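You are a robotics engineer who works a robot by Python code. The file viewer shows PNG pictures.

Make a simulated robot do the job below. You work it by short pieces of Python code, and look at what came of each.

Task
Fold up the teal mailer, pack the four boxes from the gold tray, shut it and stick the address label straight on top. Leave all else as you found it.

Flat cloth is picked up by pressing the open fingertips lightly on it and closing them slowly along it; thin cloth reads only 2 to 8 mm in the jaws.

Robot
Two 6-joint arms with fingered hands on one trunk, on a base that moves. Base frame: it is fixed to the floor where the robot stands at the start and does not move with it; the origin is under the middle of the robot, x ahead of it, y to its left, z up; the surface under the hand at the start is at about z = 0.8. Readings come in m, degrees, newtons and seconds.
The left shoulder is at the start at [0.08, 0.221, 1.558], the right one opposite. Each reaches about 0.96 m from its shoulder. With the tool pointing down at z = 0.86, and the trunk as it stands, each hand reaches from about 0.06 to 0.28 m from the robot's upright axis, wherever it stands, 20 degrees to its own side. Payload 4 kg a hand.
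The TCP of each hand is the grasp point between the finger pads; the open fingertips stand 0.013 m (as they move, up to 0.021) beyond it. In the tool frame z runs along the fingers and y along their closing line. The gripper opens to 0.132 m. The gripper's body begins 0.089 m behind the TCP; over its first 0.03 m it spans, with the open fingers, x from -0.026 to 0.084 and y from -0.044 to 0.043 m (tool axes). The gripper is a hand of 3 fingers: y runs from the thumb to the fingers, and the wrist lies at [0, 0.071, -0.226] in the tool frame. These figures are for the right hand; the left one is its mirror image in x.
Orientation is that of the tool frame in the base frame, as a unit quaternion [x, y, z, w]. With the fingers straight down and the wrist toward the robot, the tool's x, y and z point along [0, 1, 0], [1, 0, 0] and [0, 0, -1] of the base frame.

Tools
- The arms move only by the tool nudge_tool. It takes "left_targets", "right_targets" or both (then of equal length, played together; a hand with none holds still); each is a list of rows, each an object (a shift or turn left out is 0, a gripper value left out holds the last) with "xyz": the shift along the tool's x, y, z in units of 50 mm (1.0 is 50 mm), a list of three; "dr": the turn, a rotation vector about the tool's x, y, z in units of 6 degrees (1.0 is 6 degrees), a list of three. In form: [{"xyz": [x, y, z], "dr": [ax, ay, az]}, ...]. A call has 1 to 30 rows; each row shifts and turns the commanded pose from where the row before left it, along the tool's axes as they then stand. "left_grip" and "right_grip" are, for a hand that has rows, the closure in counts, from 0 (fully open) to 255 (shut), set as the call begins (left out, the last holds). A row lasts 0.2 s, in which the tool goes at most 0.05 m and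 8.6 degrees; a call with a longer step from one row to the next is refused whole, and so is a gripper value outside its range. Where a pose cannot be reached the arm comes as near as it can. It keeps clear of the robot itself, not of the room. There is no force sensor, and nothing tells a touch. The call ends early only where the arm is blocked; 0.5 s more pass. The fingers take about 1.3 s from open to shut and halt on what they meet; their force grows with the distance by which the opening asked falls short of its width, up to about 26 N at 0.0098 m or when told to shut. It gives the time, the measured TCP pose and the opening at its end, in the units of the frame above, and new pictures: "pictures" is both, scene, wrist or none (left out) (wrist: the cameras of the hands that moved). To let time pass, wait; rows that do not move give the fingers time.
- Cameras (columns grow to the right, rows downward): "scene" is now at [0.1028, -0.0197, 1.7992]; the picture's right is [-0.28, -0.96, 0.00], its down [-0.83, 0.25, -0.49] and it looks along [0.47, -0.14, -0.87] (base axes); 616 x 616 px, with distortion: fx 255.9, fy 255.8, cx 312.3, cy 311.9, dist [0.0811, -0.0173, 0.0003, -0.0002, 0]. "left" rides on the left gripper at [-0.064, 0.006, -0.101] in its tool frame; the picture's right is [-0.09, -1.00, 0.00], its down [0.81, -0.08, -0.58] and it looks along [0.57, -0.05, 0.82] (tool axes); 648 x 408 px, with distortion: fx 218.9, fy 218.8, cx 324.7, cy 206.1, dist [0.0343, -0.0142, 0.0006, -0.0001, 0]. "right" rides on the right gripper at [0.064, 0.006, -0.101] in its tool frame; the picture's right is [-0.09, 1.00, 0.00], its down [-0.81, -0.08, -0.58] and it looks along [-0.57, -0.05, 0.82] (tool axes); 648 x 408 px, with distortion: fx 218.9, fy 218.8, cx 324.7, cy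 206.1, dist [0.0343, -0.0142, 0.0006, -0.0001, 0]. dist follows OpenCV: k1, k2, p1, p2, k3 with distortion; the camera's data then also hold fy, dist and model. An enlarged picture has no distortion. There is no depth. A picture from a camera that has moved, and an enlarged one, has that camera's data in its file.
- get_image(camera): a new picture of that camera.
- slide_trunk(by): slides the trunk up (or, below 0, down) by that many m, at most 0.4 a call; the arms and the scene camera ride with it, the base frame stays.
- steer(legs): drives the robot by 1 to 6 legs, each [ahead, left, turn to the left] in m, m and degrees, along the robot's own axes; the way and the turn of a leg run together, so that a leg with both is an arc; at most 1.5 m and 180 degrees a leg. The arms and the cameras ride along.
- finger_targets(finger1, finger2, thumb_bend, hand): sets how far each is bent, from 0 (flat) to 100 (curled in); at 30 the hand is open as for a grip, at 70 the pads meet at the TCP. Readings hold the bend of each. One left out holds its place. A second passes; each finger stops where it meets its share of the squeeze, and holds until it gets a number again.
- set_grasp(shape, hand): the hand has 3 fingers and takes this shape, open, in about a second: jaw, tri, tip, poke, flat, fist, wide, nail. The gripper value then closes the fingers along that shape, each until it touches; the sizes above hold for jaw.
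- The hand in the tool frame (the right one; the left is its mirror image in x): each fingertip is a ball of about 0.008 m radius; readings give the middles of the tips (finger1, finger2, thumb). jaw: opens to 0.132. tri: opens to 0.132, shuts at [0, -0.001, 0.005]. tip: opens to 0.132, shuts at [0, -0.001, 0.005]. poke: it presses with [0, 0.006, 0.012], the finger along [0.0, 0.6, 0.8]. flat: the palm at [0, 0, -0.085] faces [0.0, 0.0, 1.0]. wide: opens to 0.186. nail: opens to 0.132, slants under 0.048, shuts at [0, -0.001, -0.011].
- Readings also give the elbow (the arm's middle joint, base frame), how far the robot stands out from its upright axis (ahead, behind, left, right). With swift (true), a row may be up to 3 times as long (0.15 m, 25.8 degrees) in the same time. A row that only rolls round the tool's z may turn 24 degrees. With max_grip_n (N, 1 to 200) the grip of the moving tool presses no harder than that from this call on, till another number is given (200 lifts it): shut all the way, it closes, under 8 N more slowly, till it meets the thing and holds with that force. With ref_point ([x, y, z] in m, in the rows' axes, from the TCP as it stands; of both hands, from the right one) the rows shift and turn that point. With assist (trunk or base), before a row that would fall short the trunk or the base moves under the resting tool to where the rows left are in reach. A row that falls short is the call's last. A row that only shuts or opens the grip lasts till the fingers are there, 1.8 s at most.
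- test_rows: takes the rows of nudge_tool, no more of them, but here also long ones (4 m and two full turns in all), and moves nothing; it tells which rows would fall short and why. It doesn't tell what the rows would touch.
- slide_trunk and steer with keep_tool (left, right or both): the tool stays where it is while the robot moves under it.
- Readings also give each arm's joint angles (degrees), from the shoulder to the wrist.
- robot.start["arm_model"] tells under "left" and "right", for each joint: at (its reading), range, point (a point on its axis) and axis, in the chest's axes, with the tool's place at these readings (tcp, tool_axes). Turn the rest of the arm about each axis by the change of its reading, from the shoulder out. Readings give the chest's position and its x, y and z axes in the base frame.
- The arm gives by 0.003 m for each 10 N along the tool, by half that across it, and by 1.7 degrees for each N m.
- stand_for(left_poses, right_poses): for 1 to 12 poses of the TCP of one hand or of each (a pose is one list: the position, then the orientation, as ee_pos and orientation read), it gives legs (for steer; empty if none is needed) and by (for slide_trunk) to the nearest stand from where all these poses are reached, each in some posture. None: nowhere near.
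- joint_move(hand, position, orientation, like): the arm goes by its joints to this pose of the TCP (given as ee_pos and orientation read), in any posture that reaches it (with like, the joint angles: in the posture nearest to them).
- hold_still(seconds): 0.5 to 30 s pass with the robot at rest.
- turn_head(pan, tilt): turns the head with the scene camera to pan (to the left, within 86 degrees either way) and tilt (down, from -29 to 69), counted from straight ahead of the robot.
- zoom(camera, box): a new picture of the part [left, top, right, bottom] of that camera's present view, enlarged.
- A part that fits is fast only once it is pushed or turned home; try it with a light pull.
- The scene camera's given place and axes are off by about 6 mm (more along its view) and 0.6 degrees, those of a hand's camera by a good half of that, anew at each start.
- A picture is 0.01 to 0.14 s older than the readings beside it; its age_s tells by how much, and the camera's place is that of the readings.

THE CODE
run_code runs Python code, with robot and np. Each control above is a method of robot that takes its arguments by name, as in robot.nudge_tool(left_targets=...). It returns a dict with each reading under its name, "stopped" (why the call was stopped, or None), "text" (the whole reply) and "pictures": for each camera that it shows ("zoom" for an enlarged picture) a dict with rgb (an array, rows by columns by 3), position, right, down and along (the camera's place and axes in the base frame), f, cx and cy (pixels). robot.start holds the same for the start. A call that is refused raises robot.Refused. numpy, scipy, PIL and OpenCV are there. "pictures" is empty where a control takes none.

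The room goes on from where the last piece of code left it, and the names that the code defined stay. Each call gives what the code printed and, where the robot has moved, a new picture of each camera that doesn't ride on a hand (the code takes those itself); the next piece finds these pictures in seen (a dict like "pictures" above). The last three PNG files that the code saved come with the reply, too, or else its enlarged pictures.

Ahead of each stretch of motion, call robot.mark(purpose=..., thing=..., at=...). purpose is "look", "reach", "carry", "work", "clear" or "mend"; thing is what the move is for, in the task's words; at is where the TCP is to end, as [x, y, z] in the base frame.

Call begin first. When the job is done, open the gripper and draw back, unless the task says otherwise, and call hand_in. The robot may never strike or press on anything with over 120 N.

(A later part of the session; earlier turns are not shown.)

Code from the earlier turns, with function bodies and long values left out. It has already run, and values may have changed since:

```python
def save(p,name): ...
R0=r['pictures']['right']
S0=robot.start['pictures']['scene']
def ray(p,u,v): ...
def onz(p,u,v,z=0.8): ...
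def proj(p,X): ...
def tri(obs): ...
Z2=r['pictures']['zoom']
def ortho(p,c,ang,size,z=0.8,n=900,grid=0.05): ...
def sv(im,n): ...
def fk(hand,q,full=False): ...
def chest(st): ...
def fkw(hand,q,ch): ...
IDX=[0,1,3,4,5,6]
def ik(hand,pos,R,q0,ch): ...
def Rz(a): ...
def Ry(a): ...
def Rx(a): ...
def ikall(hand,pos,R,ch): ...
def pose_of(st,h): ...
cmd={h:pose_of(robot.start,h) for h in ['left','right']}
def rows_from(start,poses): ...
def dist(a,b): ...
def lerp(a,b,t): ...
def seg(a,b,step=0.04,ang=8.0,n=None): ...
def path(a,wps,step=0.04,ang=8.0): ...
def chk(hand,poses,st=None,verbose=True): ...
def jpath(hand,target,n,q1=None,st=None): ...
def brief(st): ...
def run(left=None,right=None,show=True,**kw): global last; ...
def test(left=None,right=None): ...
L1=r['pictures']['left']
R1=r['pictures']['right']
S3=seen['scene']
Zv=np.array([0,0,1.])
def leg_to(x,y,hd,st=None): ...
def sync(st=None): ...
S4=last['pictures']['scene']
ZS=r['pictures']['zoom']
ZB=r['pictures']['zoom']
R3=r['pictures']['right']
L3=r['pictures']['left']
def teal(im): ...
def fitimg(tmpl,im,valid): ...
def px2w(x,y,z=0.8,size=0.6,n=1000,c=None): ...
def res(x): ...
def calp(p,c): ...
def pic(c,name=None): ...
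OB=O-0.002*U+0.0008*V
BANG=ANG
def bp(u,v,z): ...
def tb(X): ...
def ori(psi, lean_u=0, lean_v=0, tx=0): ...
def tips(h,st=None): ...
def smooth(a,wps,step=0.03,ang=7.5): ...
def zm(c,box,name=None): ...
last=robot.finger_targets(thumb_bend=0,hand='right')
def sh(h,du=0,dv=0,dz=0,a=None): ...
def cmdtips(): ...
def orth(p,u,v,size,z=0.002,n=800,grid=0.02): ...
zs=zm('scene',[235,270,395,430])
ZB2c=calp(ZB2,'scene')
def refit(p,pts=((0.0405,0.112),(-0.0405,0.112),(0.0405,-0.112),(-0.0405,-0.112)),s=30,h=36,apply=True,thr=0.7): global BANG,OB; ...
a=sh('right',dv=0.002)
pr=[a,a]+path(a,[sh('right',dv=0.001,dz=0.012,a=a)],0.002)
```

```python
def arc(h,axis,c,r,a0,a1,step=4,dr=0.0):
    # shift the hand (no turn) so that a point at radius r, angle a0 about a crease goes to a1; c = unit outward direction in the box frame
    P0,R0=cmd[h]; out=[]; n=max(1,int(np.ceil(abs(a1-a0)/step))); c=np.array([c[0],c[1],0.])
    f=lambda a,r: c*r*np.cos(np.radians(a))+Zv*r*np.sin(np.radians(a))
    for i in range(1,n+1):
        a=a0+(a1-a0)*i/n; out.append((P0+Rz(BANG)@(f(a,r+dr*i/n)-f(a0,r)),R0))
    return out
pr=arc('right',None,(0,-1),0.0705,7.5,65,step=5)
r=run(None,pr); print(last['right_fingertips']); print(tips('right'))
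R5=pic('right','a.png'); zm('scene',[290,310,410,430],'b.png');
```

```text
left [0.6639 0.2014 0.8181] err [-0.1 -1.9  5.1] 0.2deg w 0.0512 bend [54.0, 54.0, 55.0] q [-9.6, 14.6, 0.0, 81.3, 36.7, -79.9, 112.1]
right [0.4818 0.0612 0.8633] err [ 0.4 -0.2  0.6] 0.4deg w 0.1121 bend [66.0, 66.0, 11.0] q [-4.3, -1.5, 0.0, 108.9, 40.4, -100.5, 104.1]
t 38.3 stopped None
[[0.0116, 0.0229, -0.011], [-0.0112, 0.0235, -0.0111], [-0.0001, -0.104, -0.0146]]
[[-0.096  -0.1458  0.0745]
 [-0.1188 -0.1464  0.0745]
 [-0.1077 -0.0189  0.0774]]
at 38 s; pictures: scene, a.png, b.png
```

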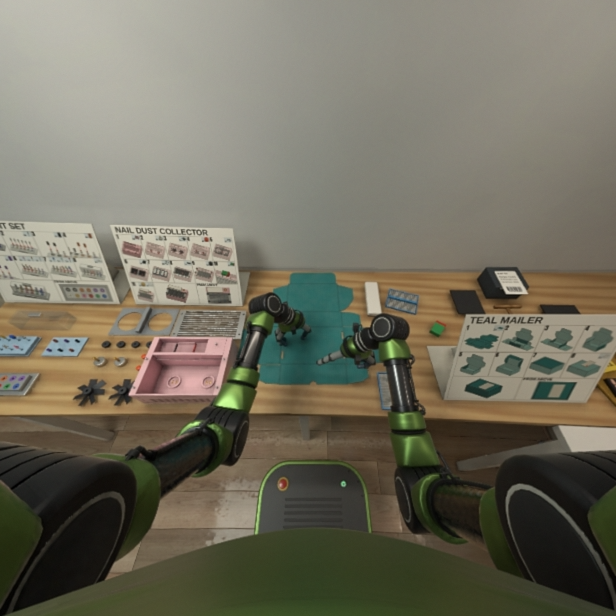

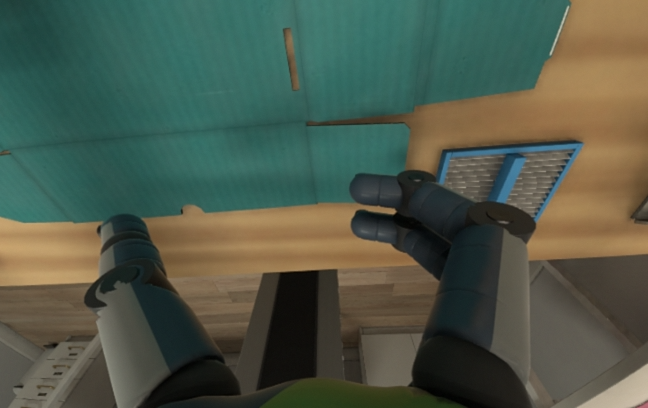

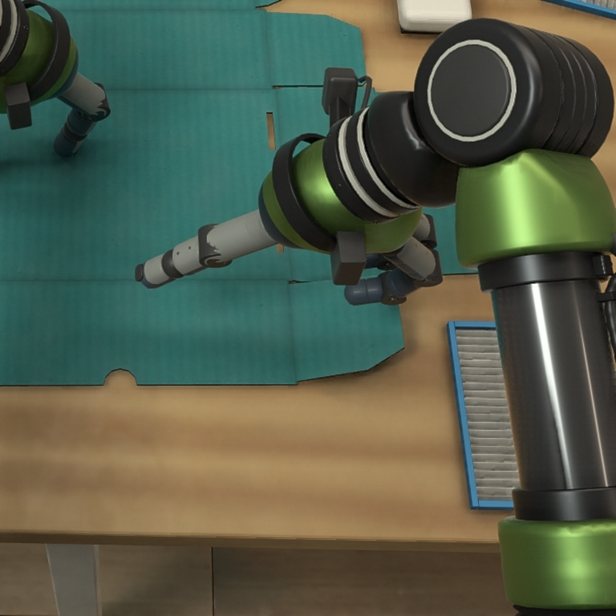

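```python
zs=zm('scene',[290,310,410,430]); zr=zm('right',[270,90,450,220],'a.png')
sv(np.hstack([orth(zs,-0.1,-0.14,0.16),orth(zr,-0.1,-0.14,0.16)]),'b.png')
print(tb(zr['position']))
```

```text
[-0.0401 -0.1307  0.1697]
at 38 s; pictures: a.png, b.png
```

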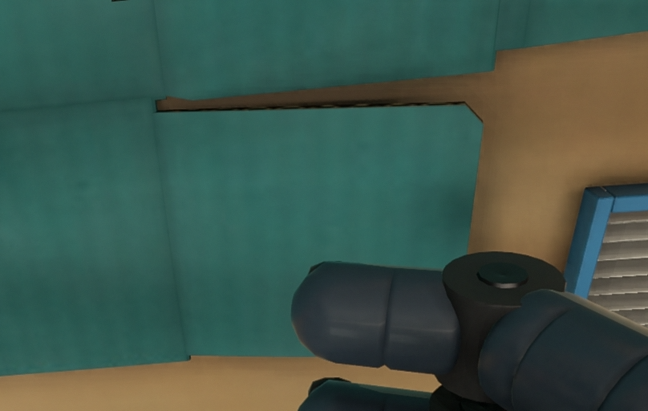

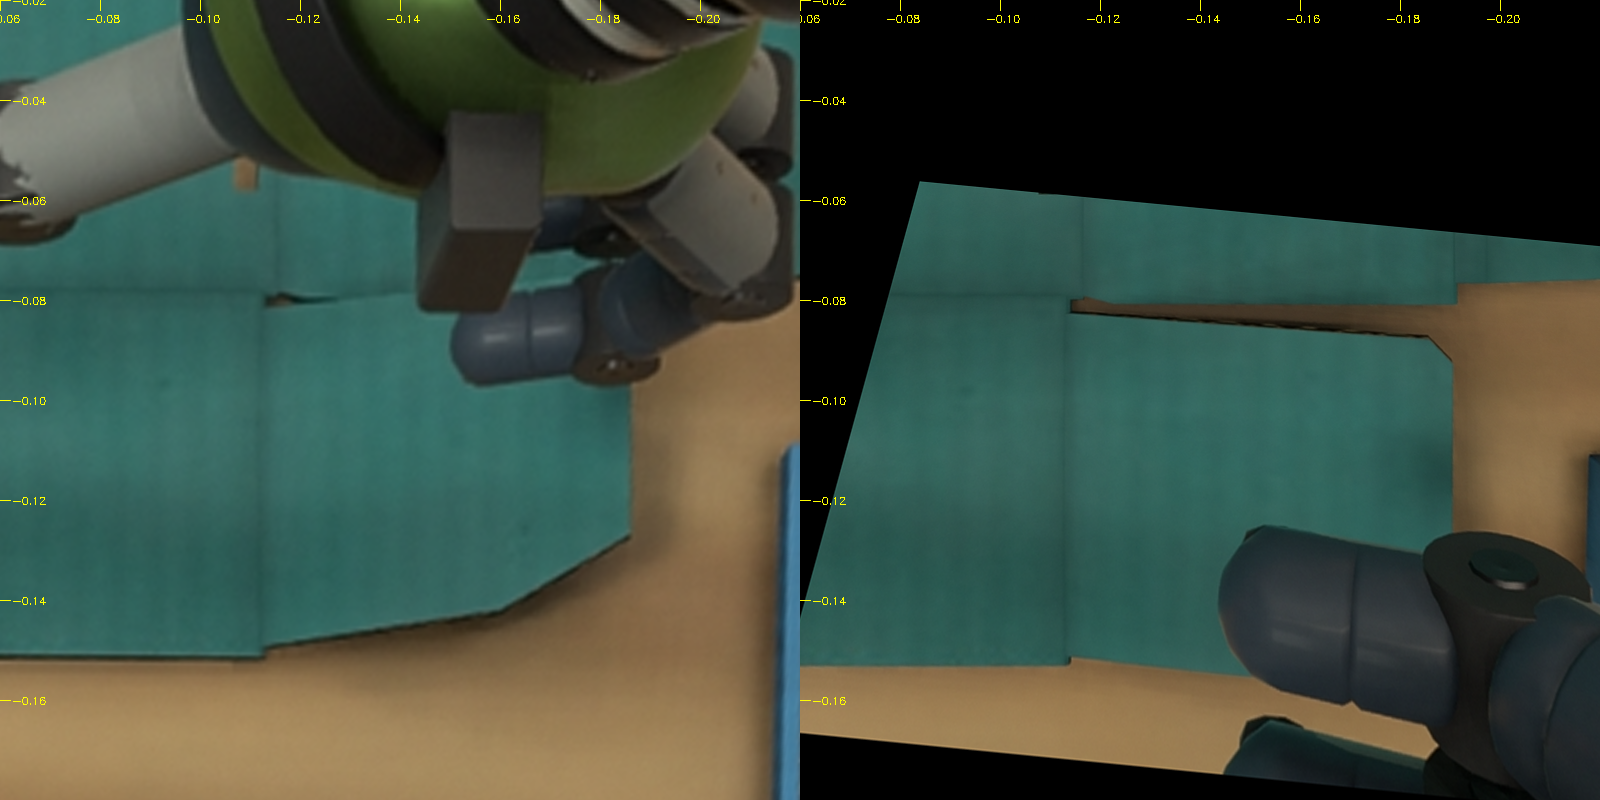

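```python
refit(zm('scene',[235,270,395,430]),pts=[(-0.0405,0.112),(0.0405,-0.112),(-0.143,0),(0.15,-0.112),(0.131,-0.187)])
FB=np.array([0,0.0232,-0.011])   # middle between the two finger balls, nail shape
def at(pt,R,off=FB): return (bp(*pt)-R@off,R)
sync_r=lambda: cmd.__setitem__('right',pose_of(last,'right'))
R_=ori(-90); u0=-0.108; vc=-0.1155
w=[at((u0,-0.195,0.05),R_),at((u0,-0.200,0.0115),R_)]
pr=path(cmd['right'],w,0.025); w2=at((u0,-0.172,0.0115),R_); pr+=path(w[-1],[w2],0.01)
pr+=[at((u0,vc-0.056*np.cos(np.radians(a)),0.001+0.056*np.sin(np.radians(a))),R_) for a in np.linspace(20,100,9)]
robot.mark(purpose='work',thing='right front ear of the teal mailer',at=pr[-1][0].tolist())
r=run(None,pr); print(last['right_fingertips']); print(tips('right'))
R5=pic('right','a.png'); zm('scene',[290,310,410,430],'b.png');
```

```text
(-0.0405, 0.112) 0.99 0.0 1.8
(0.0405, -0.112) 0.88 -0.6 1.8
(-0.143, 0) 1.00 -0.6 2.4
(0.15, -0.112) 1.00 -1.2 1.2
(0.131, -0.187) 0.98 -1.8 1.2
turn -0.26 shift [-0.0006  0.0018]
left [0.6639 0.201  0.8179] err [-0.1 -2.3  4.9] 0.2deg w 0.0492 bend [57.0, 54.0, 55.0] q [-9.5, 14.5, 0.0, 81.3, 36.8, -79.8, 112.1]
right [0.4946 0.1017 0.8452] err [-1.   0.1  0.1] 0.5deg w 0.1124 bend [66.0, 66.0, 11.0] q [-10.9, -1.4, 0.0, 105.7, 39.0, -94.2, 107.1]
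t 42.2 stopped None
[[0.0116, 0.0229, -0.011], [-0.0112, 0.0235, -0.0111], [-0.0001, -0.104, -0.0146]]
[[-0.0973 -0.1057  0.0564]
 [-0.1201 -0.1064  0.0564]
 [-0.1096  0.0212  0.0593]]
at 42 s; pictures: scene, a.png, b.png
```

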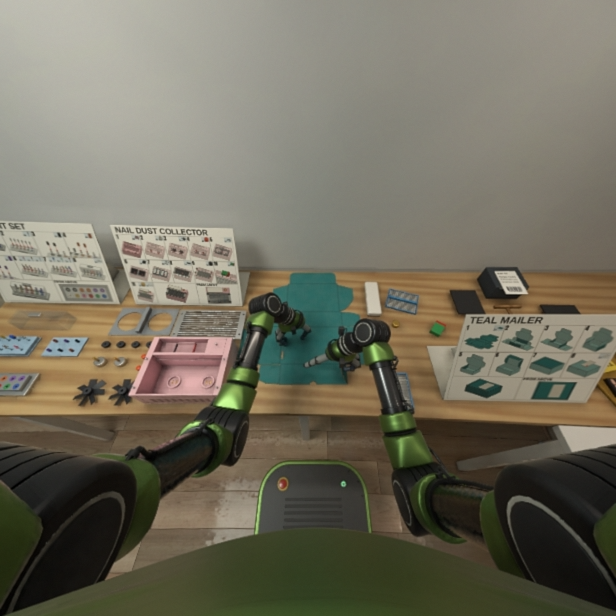

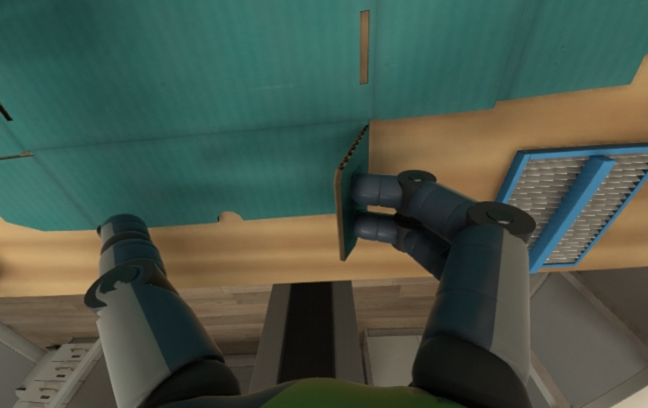

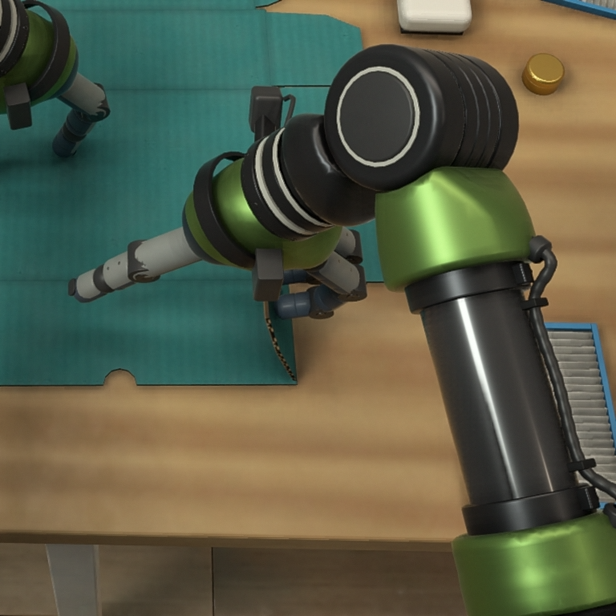

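```python
pr=path(cmd['right'],[at((u0,-0.148,0.052),R_)],0.012)
r=run(None,pr); print(tips('right'))
R5=pic('right','a.png'); zs=zm('scene',[290,310,410,430],'b.png'); zr=zm('right',[220,100,440,280],'c.png')
```

```text
left [0.6638 0.2012 0.8179] err [-0.2 -2.1  4.9] 0.2deg w 0.0511 bend [55.0, 54.0, 55.0] q [-9.6, 14.5, 0.0, 81.3, 36.7, -79.9, 112.1]
right [0.4789 0.0622 0.8411] err [-1.6 -0.   0.1] 0.2deg w 0.1123 bend [66.0, 66.0, 11.0] q [-4.2, -2.4, 0.0, 106.1, 40.2, -97.8, 101.6]
t 43.6 stopped None
[[-0.0978 -0.1482  0.0521]
 [-0.1206 -0.1489  0.0522]
 [-0.1099 -0.0214  0.0555]]
at 44 s; pictures: scene, a.png, b.png, c.png
```

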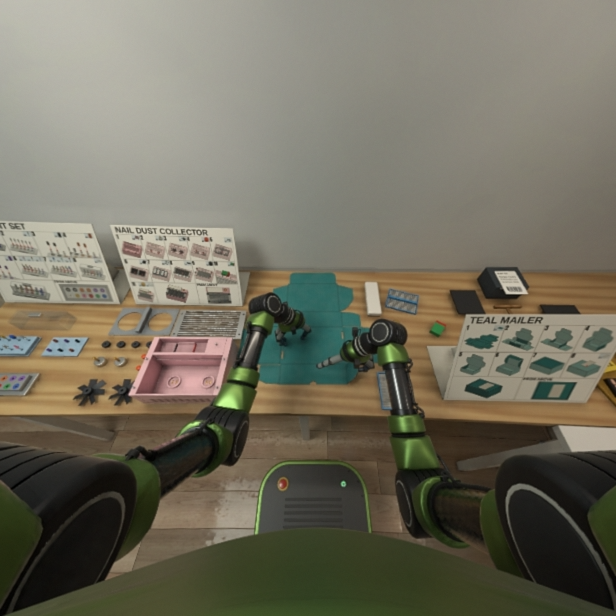

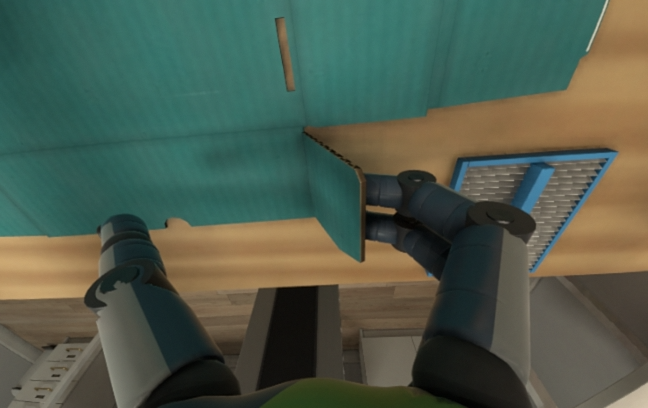

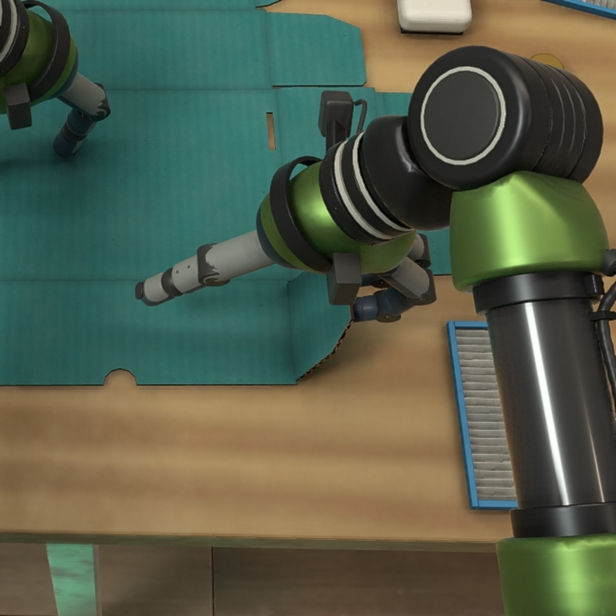

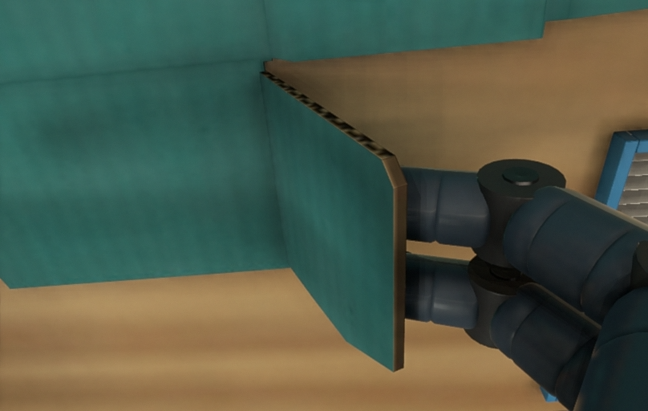

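```python
def hit_u(p,x,y,u):
    o=tb(p['position']); d=Rz(-BANG)@ray(p,x,y); return o+d*(u-o[0])/d[0]
def hit_v(p,x,y,v):
    o=tb(p['position']); d=Rz(-BANG)@ray(p,x,y); return o+d*(v-o[1])/d[1]
a=hit_u(zr,264,70,-0.0805); b=hit_u(zr,383,155,-0.0805); c=hit_u(zr,399,370,-0.133)
print(a,b,c,np.degrees(np.arctan2((b-a)[2],-(b-a)[1])),np.degrees(np.arctan2((c-a)[2],-(c-a)[1])))
zm('right',[330,150,420,270],'a.png');
zm('left',[440,270,648,408],'b.png');
```

```text
[-0.0805 -0.1163  0.0021] [-0.0805 -0.143   0.0642] [-0.133  -0.1457  0.0697] 66.77303857116053 66.52083505128074
at 44 s; pictures: a.png, b.png
```

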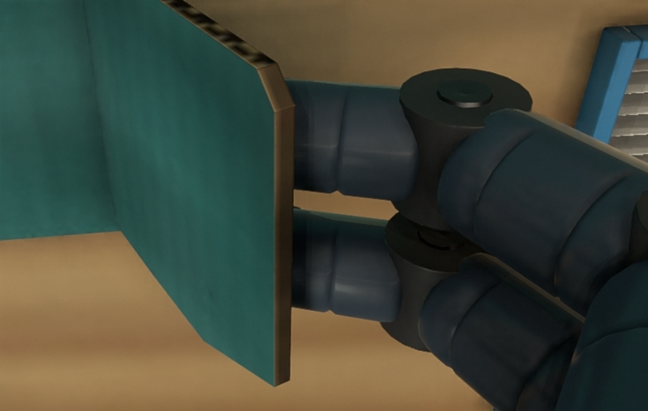

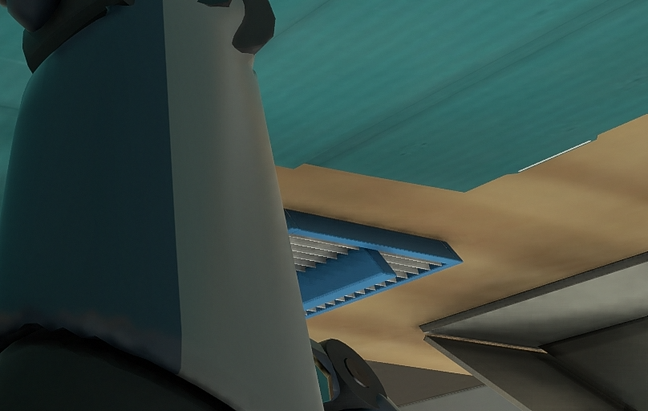

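```python
pr=path(cmd['right'],[at((u0,-0.172,0.038),R_)],0.01)
r=run(None,pr); print(tips('right'))
zs=zm('scene',[290,310,410,430],'b.png'); zr=zm('right',[200,90,440,270],'c.png')
```

```text
left [0.6638 0.2011 0.8182] err [-0.2 -2.2  5.2] 0.2deg w 0.0496 bend [55.0, 55.0, 55.0] q [-9.6, 14.5, 0.0, 81.4, 36.7, -79.8, 112.1]
right [0.4704 0.0406 0.8272] err [-1.5  0.8  0.2] 0.3deg w 0.1125 bend [66.0, 66.0, 11.0] q [-0.4, -2.7, 0.0, 104.0, 40.3, -98.4, 97.2]
t 44.7 stopped None
[[-0.098  -0.1714  0.0383]
 [-0.1208 -0.1721  0.0384]
 [-0.1101 -0.0445  0.0414]]
at 45 s; pictures: scene, b.png, c.png
```

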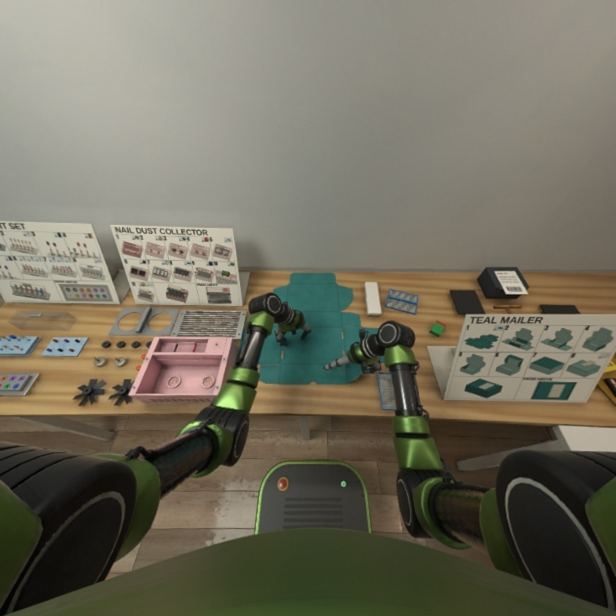

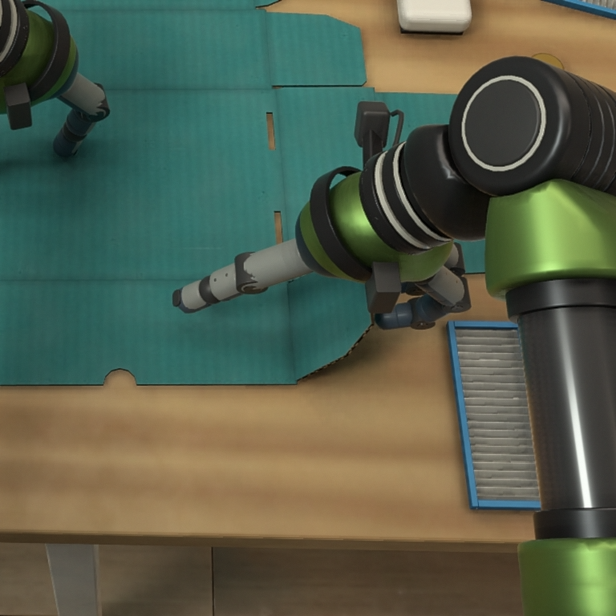

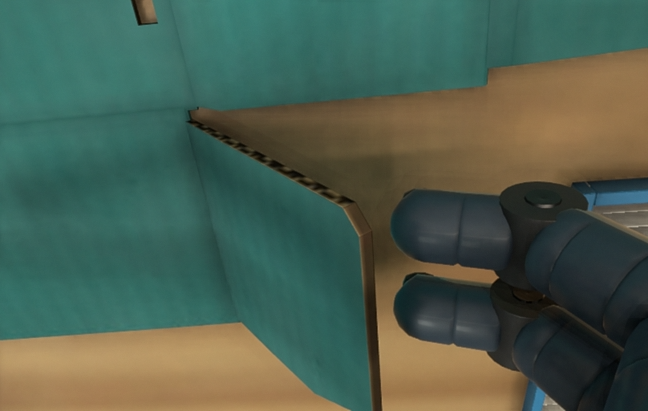

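```python
a=hit_u(zr,189,121,-0.0805); b=hit_u(zr,343,206,-0.0805)
print(a,b,np.degrees(np.arctan2((b-a)[2],-(b-a)[1])))
```

```text
[-0.0805 -0.1166  0.0098] [-0.0805 -0.1544  0.0611] 53.61049777763285
at 45 s; pictures: none, as the robot has not moved
```

```python
def tool_hit(p,pose,x,y,xt):
    P,R=pose; o=R.T@(p['position']-P); d=R.T@ray(p,x,y); return o+d*(xt-o[0])/d[0]
Rn=pic('right'); Ln=pic('left'); pR=pose_of(last,'right'); pL=pose_of(last,'left')
print('cam',pR[1].T@(Rn['position']-pR[0]))
for n,(a,b,xt) in dict(nailDIP=(415,178,.022),nailPIP=(500,215,.023),nailThPIP=(145,262,.011),flatThPIP=(118,285,.011),openDIP=(470,167,.022),openPIP=(497,215,.023),openThPIP=(163,258,.011)).items(): print(n,tool_hit(Rn,pR,a,b,xt))
for n,(a,b,xt) in dict(j50DIP=(217,163,-.022),j50PIP=(145,208,-.023),j50ThPIP=(500,255,-.011)).items(): print(n,tool_hit(Ln,pL,a,b,xt))
# near-side box of the right hand, from two head views
print(tool_hit(zs,pR,385,275,-0.06),tool_hit(zs,pR,385,275,-0.05),tool_hit(zs,pR,385,275,-0.04))
print(proj(zs,[pR[0]+pR[1]@np.array(t) for t in [[0.064,0.006,-0.101],[0,0.071,-0.226],[0,0,-0.089]]]))
z=zm('left',[400,200,648,408],'a.png')
sv(zs['rgb'],'b.png')
```

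```text
cam [ 0.068   0.0083 -0.1064]
nailDIP [ 0.022   0.0417 -0.0244]
nailPIP [ 0.023  0.057 -0.053]
nailThPIP [ 0.011  -0.0632 -0.0512]
flatThPIP [ 0.011  -0.0658 -0.0607]
openDIP [ 0.022   0.0665 -0.0188]
openPIP [ 0.023   0.0562 -0.0529]
openThPIP [ 0.011  -0.0573 -0.0498]
j50DIP [-0.022   0.0463 -0.0128]
j50PIP [-0.023   0.0527 -0.0453]
j50ThPIP [-0.011  -0.0571 -0.0434]
[-0.06   -0.013  -0.1928] [-0.05   -0.0081 -0.1699] [-0.04   -0.0032 -0.147 ]
[[367.6312 148.7969]
 [544.2539 138.9057]
 [366.795  252.291 ]]
at 45 s; pictures: a.png, b.png
```

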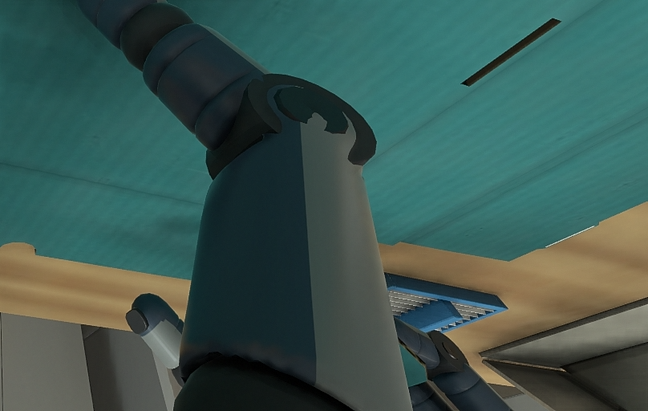

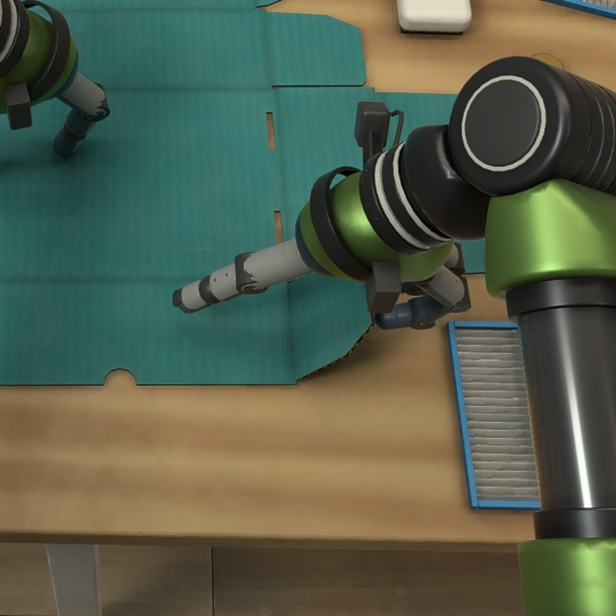

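```python
Sn=pic('scene'); zA=zm('scene',[120,210,280,410],'a.png'); zB=zm('scene',[350,250,616,420],'b.png')
L3c=calp(L3,'left'); R3c=calp(R3,'right'); R1c=calp(R1,'right'); R0c=calp(R0,'right'); L1c=calp(L1,'left'); S0c=calp(S0,'scene'); ZSc=calp(ZS,'scene'); ZBc=calp(ZB,'scene'); S4c=calp(S4,'scene')
print('pink far-right top',tb(tri([(L3c,289,47),(ZBc,71,460)])[0]))
print('pink near-right top',tb(tri([(L3c,229,228),(Sn,218,393)])[0]))
print('easel top right',tb(tri([(ZSc,526,29),(L1c,618,376)])[0]))
print('easel top left',tb(tri([(Sn,465,314),(calp(S3,'scene'),499,515)])[0]))
print('easel foot left',tb(onz(Sn,444,401)))
Z2c=calp(Z2,'scene')
print('white near-left top',tri([(Z2c,483,398),(R0c,372,28)]),tb(tri([(Z2c,483,398),(R0c,372,28)])[0]))
print('white near-right top',tb(tri([(Z2c,524,440),(R0c,374,42)])[0]))
sv(np.hstack([orth(ZB2c,0.2,-0.23,0.26,z=0.025),orth(R0c,0.2,-0.23,0.26,z=0.025)]),'c.png')
```

```text
pink far-right top [-0.0124  0.2746  0.0742]
pink near-right top [-0.2036  0.2782  0.0899]
easel top right [-0.0481 -0.8325  0.2651]
easel top left [-0.0431 -0.4166  0.2576]
easel foot left [-0.2007 -0.4173  0.    ]
white near-left top (array([ 0.6582, -0.1263,  0.8129]), [0.0185252132803368, 0.01852521328033685]) [ 0.1254 -0.2372  0.0129]
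white near-right top [ 0.1275 -0.2644  0.0155]
at 45 s; pictures: a.png, b.png, c.png
```

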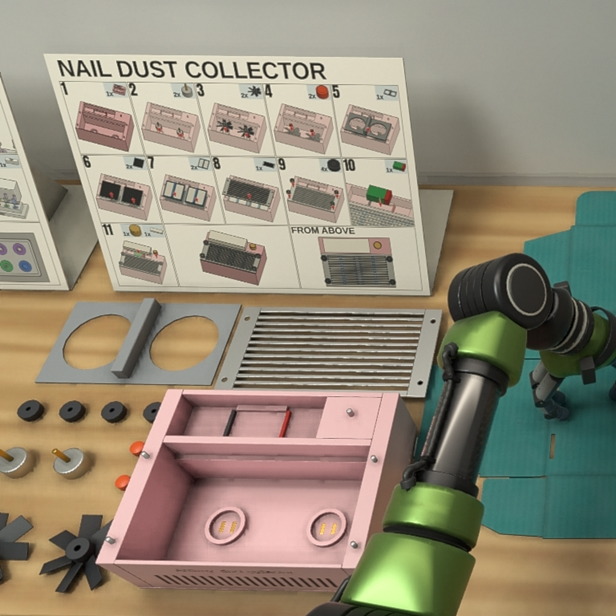

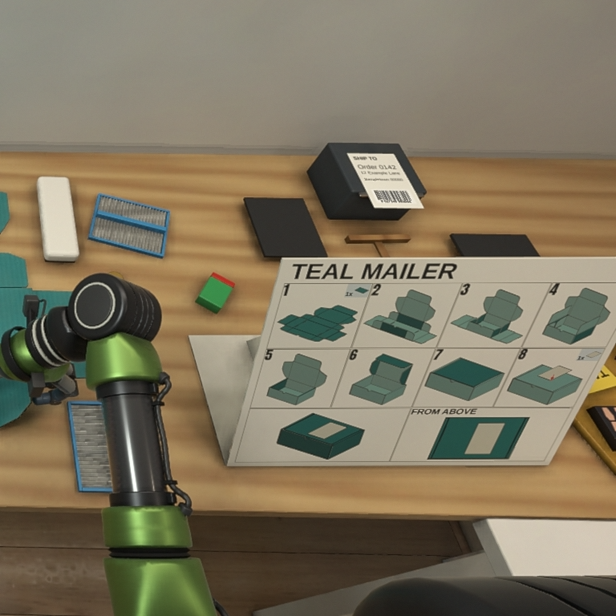

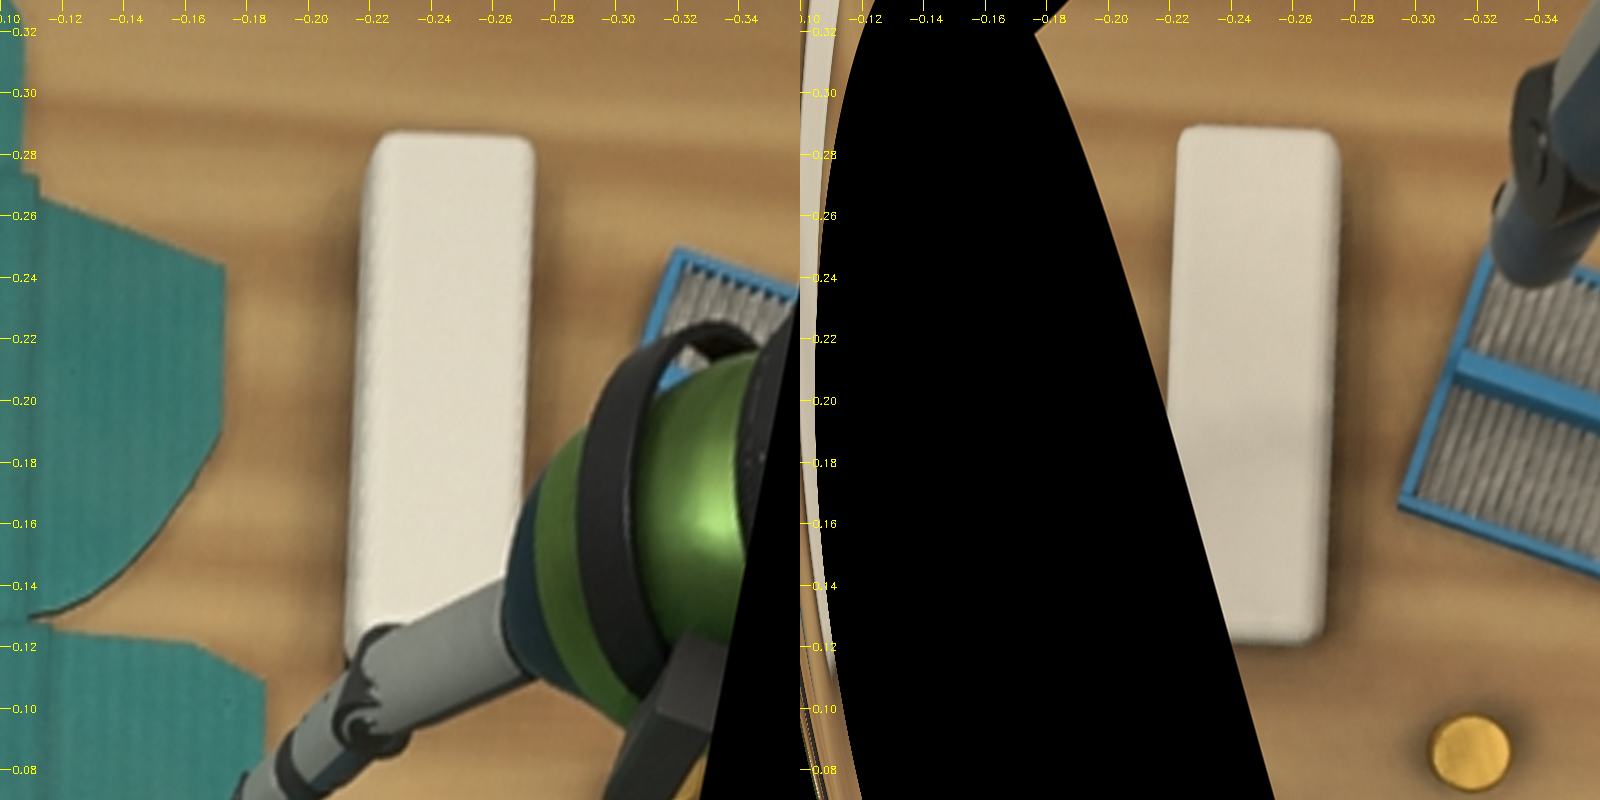

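```python
OB0=OB.copy(); BANG0=BANG
def t0(X): return (np.atleast_2d(X)-OB0)@Rz(BANG0)
def hand_pts(h,w=0.0,kind='jaw',thumb=None):
    if kind=='nail': f=[(0.023,-0.011),(0.042,-0.024),(0.057,-0.053)]; t=[(-0.024,-0.012),(-0.063,-0.051)]
    else:
        W=[0,0.05,0.132]; g=lambda a:np.interp(w,W,a)
        f=[(w/2+0.008,0.005),(g([.024,.046,.0665]),g([-.011,-.013,-.019])),(g([.040,.053,.056]),g([-.04,-.045,-.053]))]; t=[(-w/2-0.009,0.004),(g([-.042,-.057,-.057]),g([-.036,-.043,-.05]))]
    if thumb=='flat': t=[(-0.104,-0.0146),(-0.066,-0.061)]
    S=[]
    def link(a,b,ra,rb,n=3):
        for s in np.linspace(0,1,n): S.append(list(np.array(a)*(1-s)+np.array(b)*s)+[ra*(1-s)+rb*s])
    for x in (0.012,-0.012):
        ch_=[(x,)+p for p in f]+[(x,0.027,-0.095)]; rr=[.008,.0095,.012,.013]
        for i in range(3): link(ch_[i],ch_[i+1],rr[i],rr[i+1])
    ch_=[(0,)+p for p in t]+[(0,-0.022,-0.095)]; rr=[.008,.012,.013]
    for i in range(2): link(ch_[i],ch_[i+1],rr[i],rr[i+1],5)
    S+=[[0,0.012,-0.115,0.03],[0,-0.012,-0.115,0.03],[0,0.015,-0.145,0.042],[0,0.04,-0.185,0.042],[0,0.071,-0.226,0.058],[0.068,0.007,-0.108,0.018],[0.045,0.007,-0.125,0.012],[-0.045,-0.005,-0.16,0.02]]
    S=np.array(S)
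    if h=='left': S[:,0]*=-1
    return S
def world_pts(h,pose,S,q=None,st=None):
    X=np.c_[S[:,:3]@pose[1].T+pose[0],S[:,3]]
    if q is not None:
        q7=np.zeros(7);q7[IDX]=q; _,_,pts=fkw(h,q7,chest(st or last)); e,w,s=pts[3],pts[5],pts[1]
        X=np.r_[X,[list(w*(1-t)+e*t)+[0.045+0.025*t] for t in np.linspace(0.15,1,6)],[list(e*(1-t)+s*t)+[0.06] for t in (0.25,0.5)]]
    return X
BOXES={'pink':([-0.22,0.272,0],[-0.01,0.55,0.095]),'white':([0.12,-0.275,0],[0.29,-0.215,0.025]),'filter':([-0.23,-0.31,0],[-0.105,-0.218,0.012]),'knob':([0.07,-0.333,0],[0.10,-0.303,0.02]),'wall':([0.385,-2,-1],[1,2,2]),'bench':([-0.245,-1.5,-0.04],[0.385,1.5,0.0]),'grille':([0.01,0.272,0],[0.15,0.5,0.01]),'disp':([0.13,-0.78,0],[0.30,-0.62,0.1])}
def dbox(X,lo,hi): return (np.linalg.norm(np.maximum(np.maximum(np.array(lo)-X[:,:3],X[:,:3]-np.array(hi)),0),axis=1)-X[:,3])
def dpanel(X,o,a,b):
    o,a,b=map(np.array,(o,a,b)); d=X[:,:3]-o; s=np.clip(d@a/(a@a),0,1); t=np.clip(d@b/(b@b),0,1)
    return np.linalg.norm(d-np.outer(s,a)-np.outer(t,b),axis=1)-X[:,3]
def clear(h,poses,S,other=None,panels=None,thr=0.025,st=None):
    e,Q=chk(h,poses,st=st); best={}
    for i,(p,q) in enumerate(zip(poses,Q)):
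        X=world_pts(h,p,S,q,st); Y=np.c_[t0(X[:,:3]),X[:,3]]; D={k:dbox(Y,*b) for k,b in BOXES.items()}
        D['easelR']=dpanel(Y,[-0.2,-0.417,0],[0.157,0,0.262],[0,-0.42,0]); D['easelL']=dpanel(Y,[0.17,0.29,0],[0.157,0,0.262],[0,0.42,0])
        if other is not None:
            Oo=other[i] if isinstance(other,list) else other
            D['other']=(np.linalg.norm(X[:,None,:3]-Oo[None,:,:3],axis=2)-X[:,None,3]-Oo[None,:,3]).min(1)
        if panels:
            B=np.c_[(X[:,:3]-OB)@Rz(BANG),X[:,3]]
            for k,pn in (panels(i) if callable(panels) else panels).items(): D[k]=dpanel(B,*pn)
        for k,d in D.items():
            if k not in best or d.min()<best[k][0]: best[k]=(round(float(d.min()),4),i,int(d.argmin()))
    print('  clear (m,row,sphere):',{k:v for k,v in best.items() if v[0]<thr},'max joint step',np.abs(np.diff(Q,axis=0)).max(0).round() if len(Q)>1 else '')
    return Q
def cur_pts(h,S): return world_pts(h,pose_of(last,h),S,np.array(last[h+'_joint angles'])[IDX])
sd=lambda a:np.sin(np.radians(a)); cd=lambda a:np.cos(np.radians(a))
def ear_frame(th,ph):
    w=np.array([-cd(th),0,sd(th)]); m=np.array([sd(th),0,cd(th)]); Vv=np.array([0,1.,0])
    return np.array([-0.0765,-0.1155,0.0012]),-cd(ph)*Vv+sd(ph)*m,w,sd(ph)*Vv+cd(ph)*m
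def ear_pose(th,ph,al=45,a=0.043,b=0.046,tx=0,back=0):
    o,e1,e2,n=ear_frame(th,ph); z=-(cd(al)*e1+sd(al)*e2); y=-n; R=Rz(BANG)@np.stack([np.cross(y,z),y,z],1)@Rx(tx)
    return (bp(*(o+a*e1+b*e2))-R[:,2]*(0.005+back),R)
keys=[(0,68,0),(30,62,0),(60,40,0),(85,0,0),(115,0,8),(145,0,20)]
for sg in (1,-1):
  for al in (35,50):
    wp=[ear_pose(t,p,al,tx=sg*x) for t,p,x in keys]
    ps=path(cmd['right'],wp,0.02,7)
    print(sg,al,[tb(w[0]+w[1]@np.array([0,0.071,-0.226])).round(2) for w in wp[::5]]); clear('right',ps,hand_pts('right',0.003),cur_pts('left',hand_pts('left',0.05)))
```

```text
1 35 [array([-0.25, -0.27,  0.19]), array([-0.03, -0.32,  0.21])]
right n 32 worst 0.0871 min [  2. -23.   2.  44. -94.  59.] max [ 22.  47. 112.  71. -64. 172.] end [ 16.  47.   2.  50. -64. 172.]
  clear (m,row,sphere): {'bench': (0.0118, 31, 22), 'easelR': (0.0113, 29, 36)} max joint step [ 4. 36. 65.  7.  8.  9.]
1 50 [array([-0.3 , -0.25,  0.15]), array([-0.  , -0.28,  0.23])]
right n 34 worst 0.0922 min [  1. -29.   2.  38. -93.  37.] max [ 16.  51. 113.  82. -61. 172.] end [ 11.  51.   2.  38. -65. 172.]
  clear (m,row,sphere): {'bench': (0.0138, 33, 18)} max joint step [ 3. 33. 63.  9. 13. 11.]
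-1 35 [array([-0.25, -0.27,  0.19]), array([ 0.08, -0.36,  0.1 ])]
right n 36 worst 0.0552 min [  2. -23.   2.  44. -94.  59.] max [ 22.  48. 112.  71. -66. 172.] end [ 15.  47.   2.  48. -80. 172.]
  clear (m,row,sphere): {'white': (0.0123, 35, 35), 'knob': (-0.0019, 35, 30), 'bench': (-0.0129, 35, 33), 'easelR': (0.0064, 27, 32)} max joint step [ 2. 20. 39.  7.  9.  9.]
-1 50 [array([-0.3 , -0.25,  0.15]), array([ 0.12, -0.31,  0.12])]
right n 38 worst 0.0583 min [  1. -29.   2.  37. -93.  37.] max [ 15.  51. 113.  82. -61. 172.] end [ 10.  50.   2.  37. -81. 172.]
  clear (m,row,sphere): {'white': (0.0164, 37, 30), 'knob': (0.0233, 37, 30), 'bench': (-0.012, 37, 22)} max joint step [ 2. 24. 49.  9. 13. 11.]
at 45 s; pictures: none, as the robot has not moved
```

```python
ball=lambda a,r=0.056:(u0,vc-r*cd(a),0.001+r*sd(a))
pr=path(cmd['right'],[at(ball(48),R_)],0.015)+[at(ball(a),R_) for a in np.linspace(62,131,6)]
pr+=[pr[-1]]*2+[at(ball(a),R_) for a in np.linspace(115,60,4)]
clear('right',pr,hand_pts('right',kind='nail',thumb='flat'),cur_pts('left',hand_pts('left',0.05)))
robot.mark(purpose='work',thing='right front ear of the teal mailer',at=pr[-1][0].tolist())
r=run(None,pr); print(tips('right'))
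zs=zm('scene',[290,310,410,430],'b.png'); zr=zm('right',[200,90,440,270],'c.png')
```

```text
right n 14 worst 0.0000 min [-14.  -2. 101.  39. -98.  98.] max [ -2.  -0. 105.  40. -90. 108.] end [ -5.  -2. 104.  40. -97. 102.]
  clear (m,row,sphere): {} max joint step [3. 0. 2. 1. 2. 3.]
left [0.6638 0.2013 0.818 ] err [-0.2 -2.   5. ] 0.3deg w 0.0505 bend [55.0, 55.0, 54.0] q [-9.7, 14.5, 0.0, 81.4, 36.4, -79.8, 112.2]
right [0.4812 0.068  0.8393] err [-0.9  1.6  0.8] 0.2deg w 0.1125 bend [66.0, 66.0, 11.0] q [-5.0, -2.3, 0.0, 105.6, 40.1, -97.0, 101.9]
t 48.1 stopped None
[[-0.0978 -0.142   0.0503]
 [-0.1206 -0.1427  0.0504]
 [-0.1098 -0.0151  0.0537]]
at 48 s; pictures: scene, b.png, c.png
```

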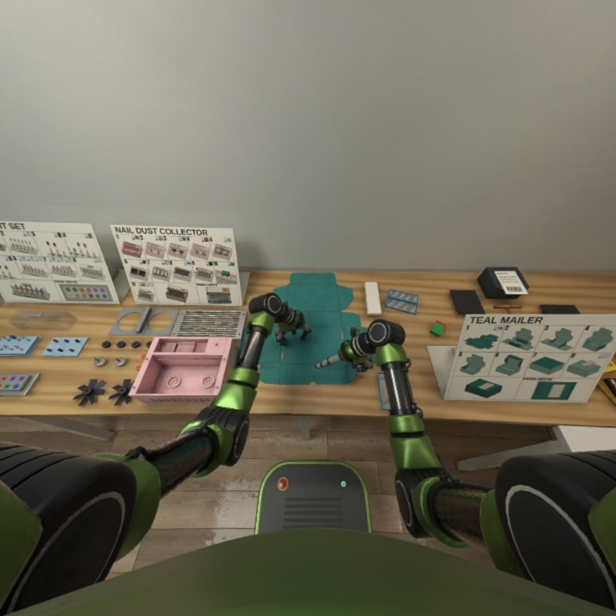

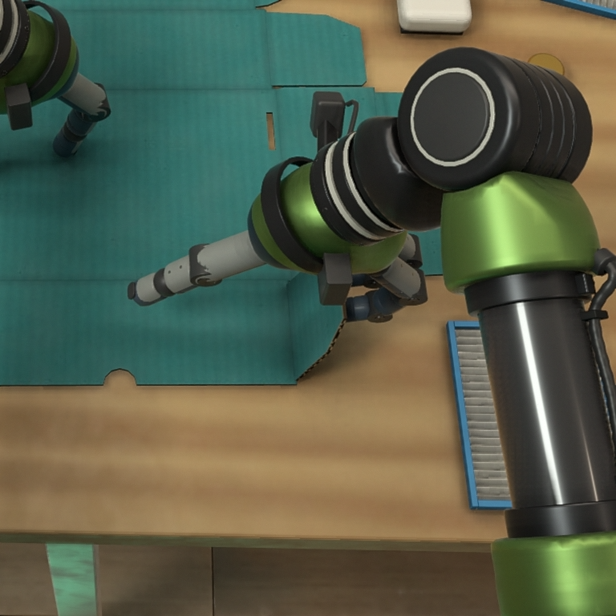

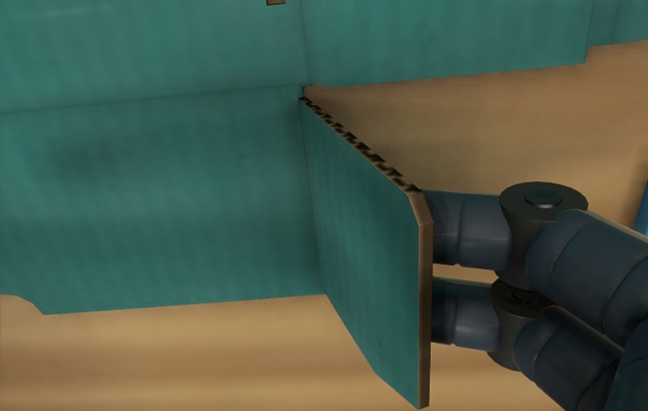

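```python
def ear_ang(p,x,y,r=0.0675,vc=-0.1155):
    o=tb(p['position']); d=Rz(-BANG)@ray(p,x,y); t=np.linspace(0.03,0.3,2700); X=o+np.outer(t,d); rr=np.hypot(X[:,1]-vc,X[:,2]-0.001)
    i=np.argmax(rr<r); return X[i],np.degrees(np.arctan2(X[i,2]-0.001,-(X[i,1]-vc)))
print(ear_ang(zr,413,190))
pr=path(cmd['right'],[at((u0,-0.162,0.043),R_)],0.01)
r=run(None,pr); print(tips('right'))
zr=zm('right',[200,90,440,270],'c.png')
```

```text
(array([-0.0813, -0.138 ,  0.0646]), np.float64(70.49332251962956))
left [0.6638 0.2012 0.8183] err [-0.2 -2.1  5.3] 0.2deg w 0.0491 bend [55.0, 55.0, 55.0] q [-9.6, 14.5, 0.0, 81.4, 36.8, -79.8, 112.1]
right [0.476  0.0485 0.8331] err [ 0.5 -0.6  1.1] 0.3deg w 0.1124 bend [66.0, 66.0, 11.0] q [-2.1, -2.5, 0.0, 104.7, 40.2, -98.0, 99.0]
t 49.2 stopped None
[[-0.0956 -0.162   0.0442]
 [-0.1184 -0.1627  0.0443]
 [-0.1077 -0.0352  0.0473]]
at 49 s; pictures: scene, c.png
```

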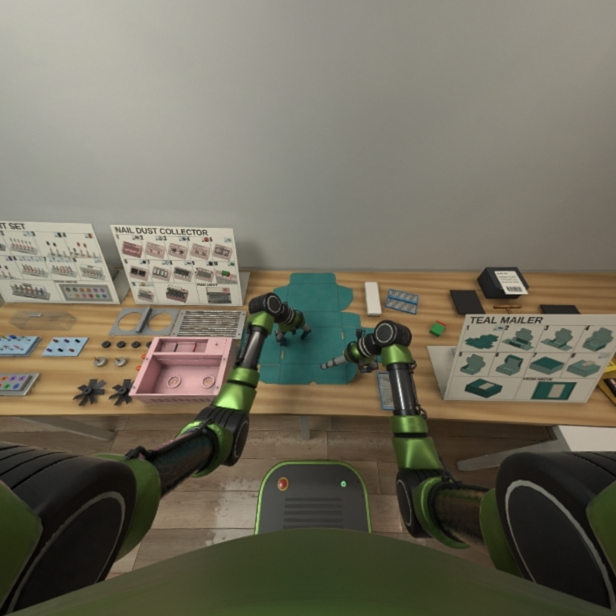

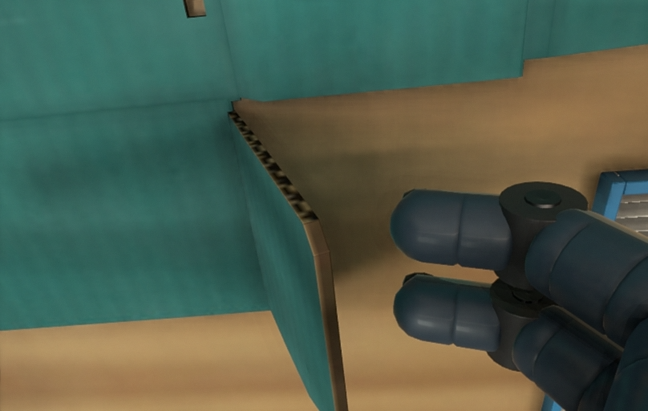

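```python
print(ear_ang(zr,309,221))
```

```text
(array([-0.0816, -0.1385,  0.0644]), np.float64(70.06532505147378))
at 49 s; pictures: none, as the robot has not moved
```

```python
zs=zm('scene',[290,255,390,355]); sv(orth(zs,0.2,-0.14,0.24),'a.png')
zs2=zm('scene',[235,270,395,430])
refit(zs2,pts=[(-0.0405,0.112),(0.0405,-0.112),(-0.143,0),(0.15,-0.112),(0.131,-0.187),(0.26,-0.17)])
t=teal(ortho(zs,bp(0.2,-0.14,0),BANG,0.24,z=0.802,n=800,grid=0))
for u in np.arange(0.155,0.29,0.01):
    row=t[int((0.32-u)/0.0003)]; j=np.argmax(row[150:]<0.5)+150; print('%.3f %.4f'%(u,-0.02-(j+.5)*0.0003),end=' | ')
print(); print(tb(chest(last)[0]))
# base and bench leg
print(tb(onz(Sn,305,436,0.0)),[tb(onz(Sn,314,461,z)) for z in (0.15,0.25,0.35)],[tb(onz(Sn,258,530,z)) for z in (0.15,0.25,0.35)])
zm('scene',[245,400,385,540],'b.png');
```

```text
(-0.0405, 0.112) 1.00 0.0 0.0
(0.0405, -0.112) 1.00 -0.6 0.0
(-0.143, 0) 1.00 -0.6 0.0
(0.15, -0.112) 1.00 -0.6 0.6
(0.131, -0.187) 0.98 0.0 0.0
(0.26, -0.17) 1.00 0.0 0.0
turn 0.02 shift [-0.0003  0.0001]
0.155 -0.1212 | 0.165 -0.1362 | 0.175 -0.1458 | 0.185 -0.1530 | 0.195 -0.1602 | 0.205 -0.1656 | 0.215 -0.1707 | 0.225 -0.1707 | 0.235 -0.1710 | 0.245 -0.1707 | 0.255 -0.1710 | 0.265 -0.1707 | 0.275 -0.1551 | 0.285 -0.1278 | 
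[-0.5512  0.0012  0.601 ]
[-0.1715  0.0468 -0.8   ] [array([-0.3072, -0.0039, -0.65  ]), array([-0.3165, -0.0035, -0.55  ]), array([-0.3257, -0.0031, -0.45  ])] [array([-0.5553,  0.2417, -0.65  ]), array([-0.548 ,  0.2258, -0.55  ]), array([-0.5408,  0.2098, -0.45  ])]
at 49 s; pictures: a.png, b.png
```

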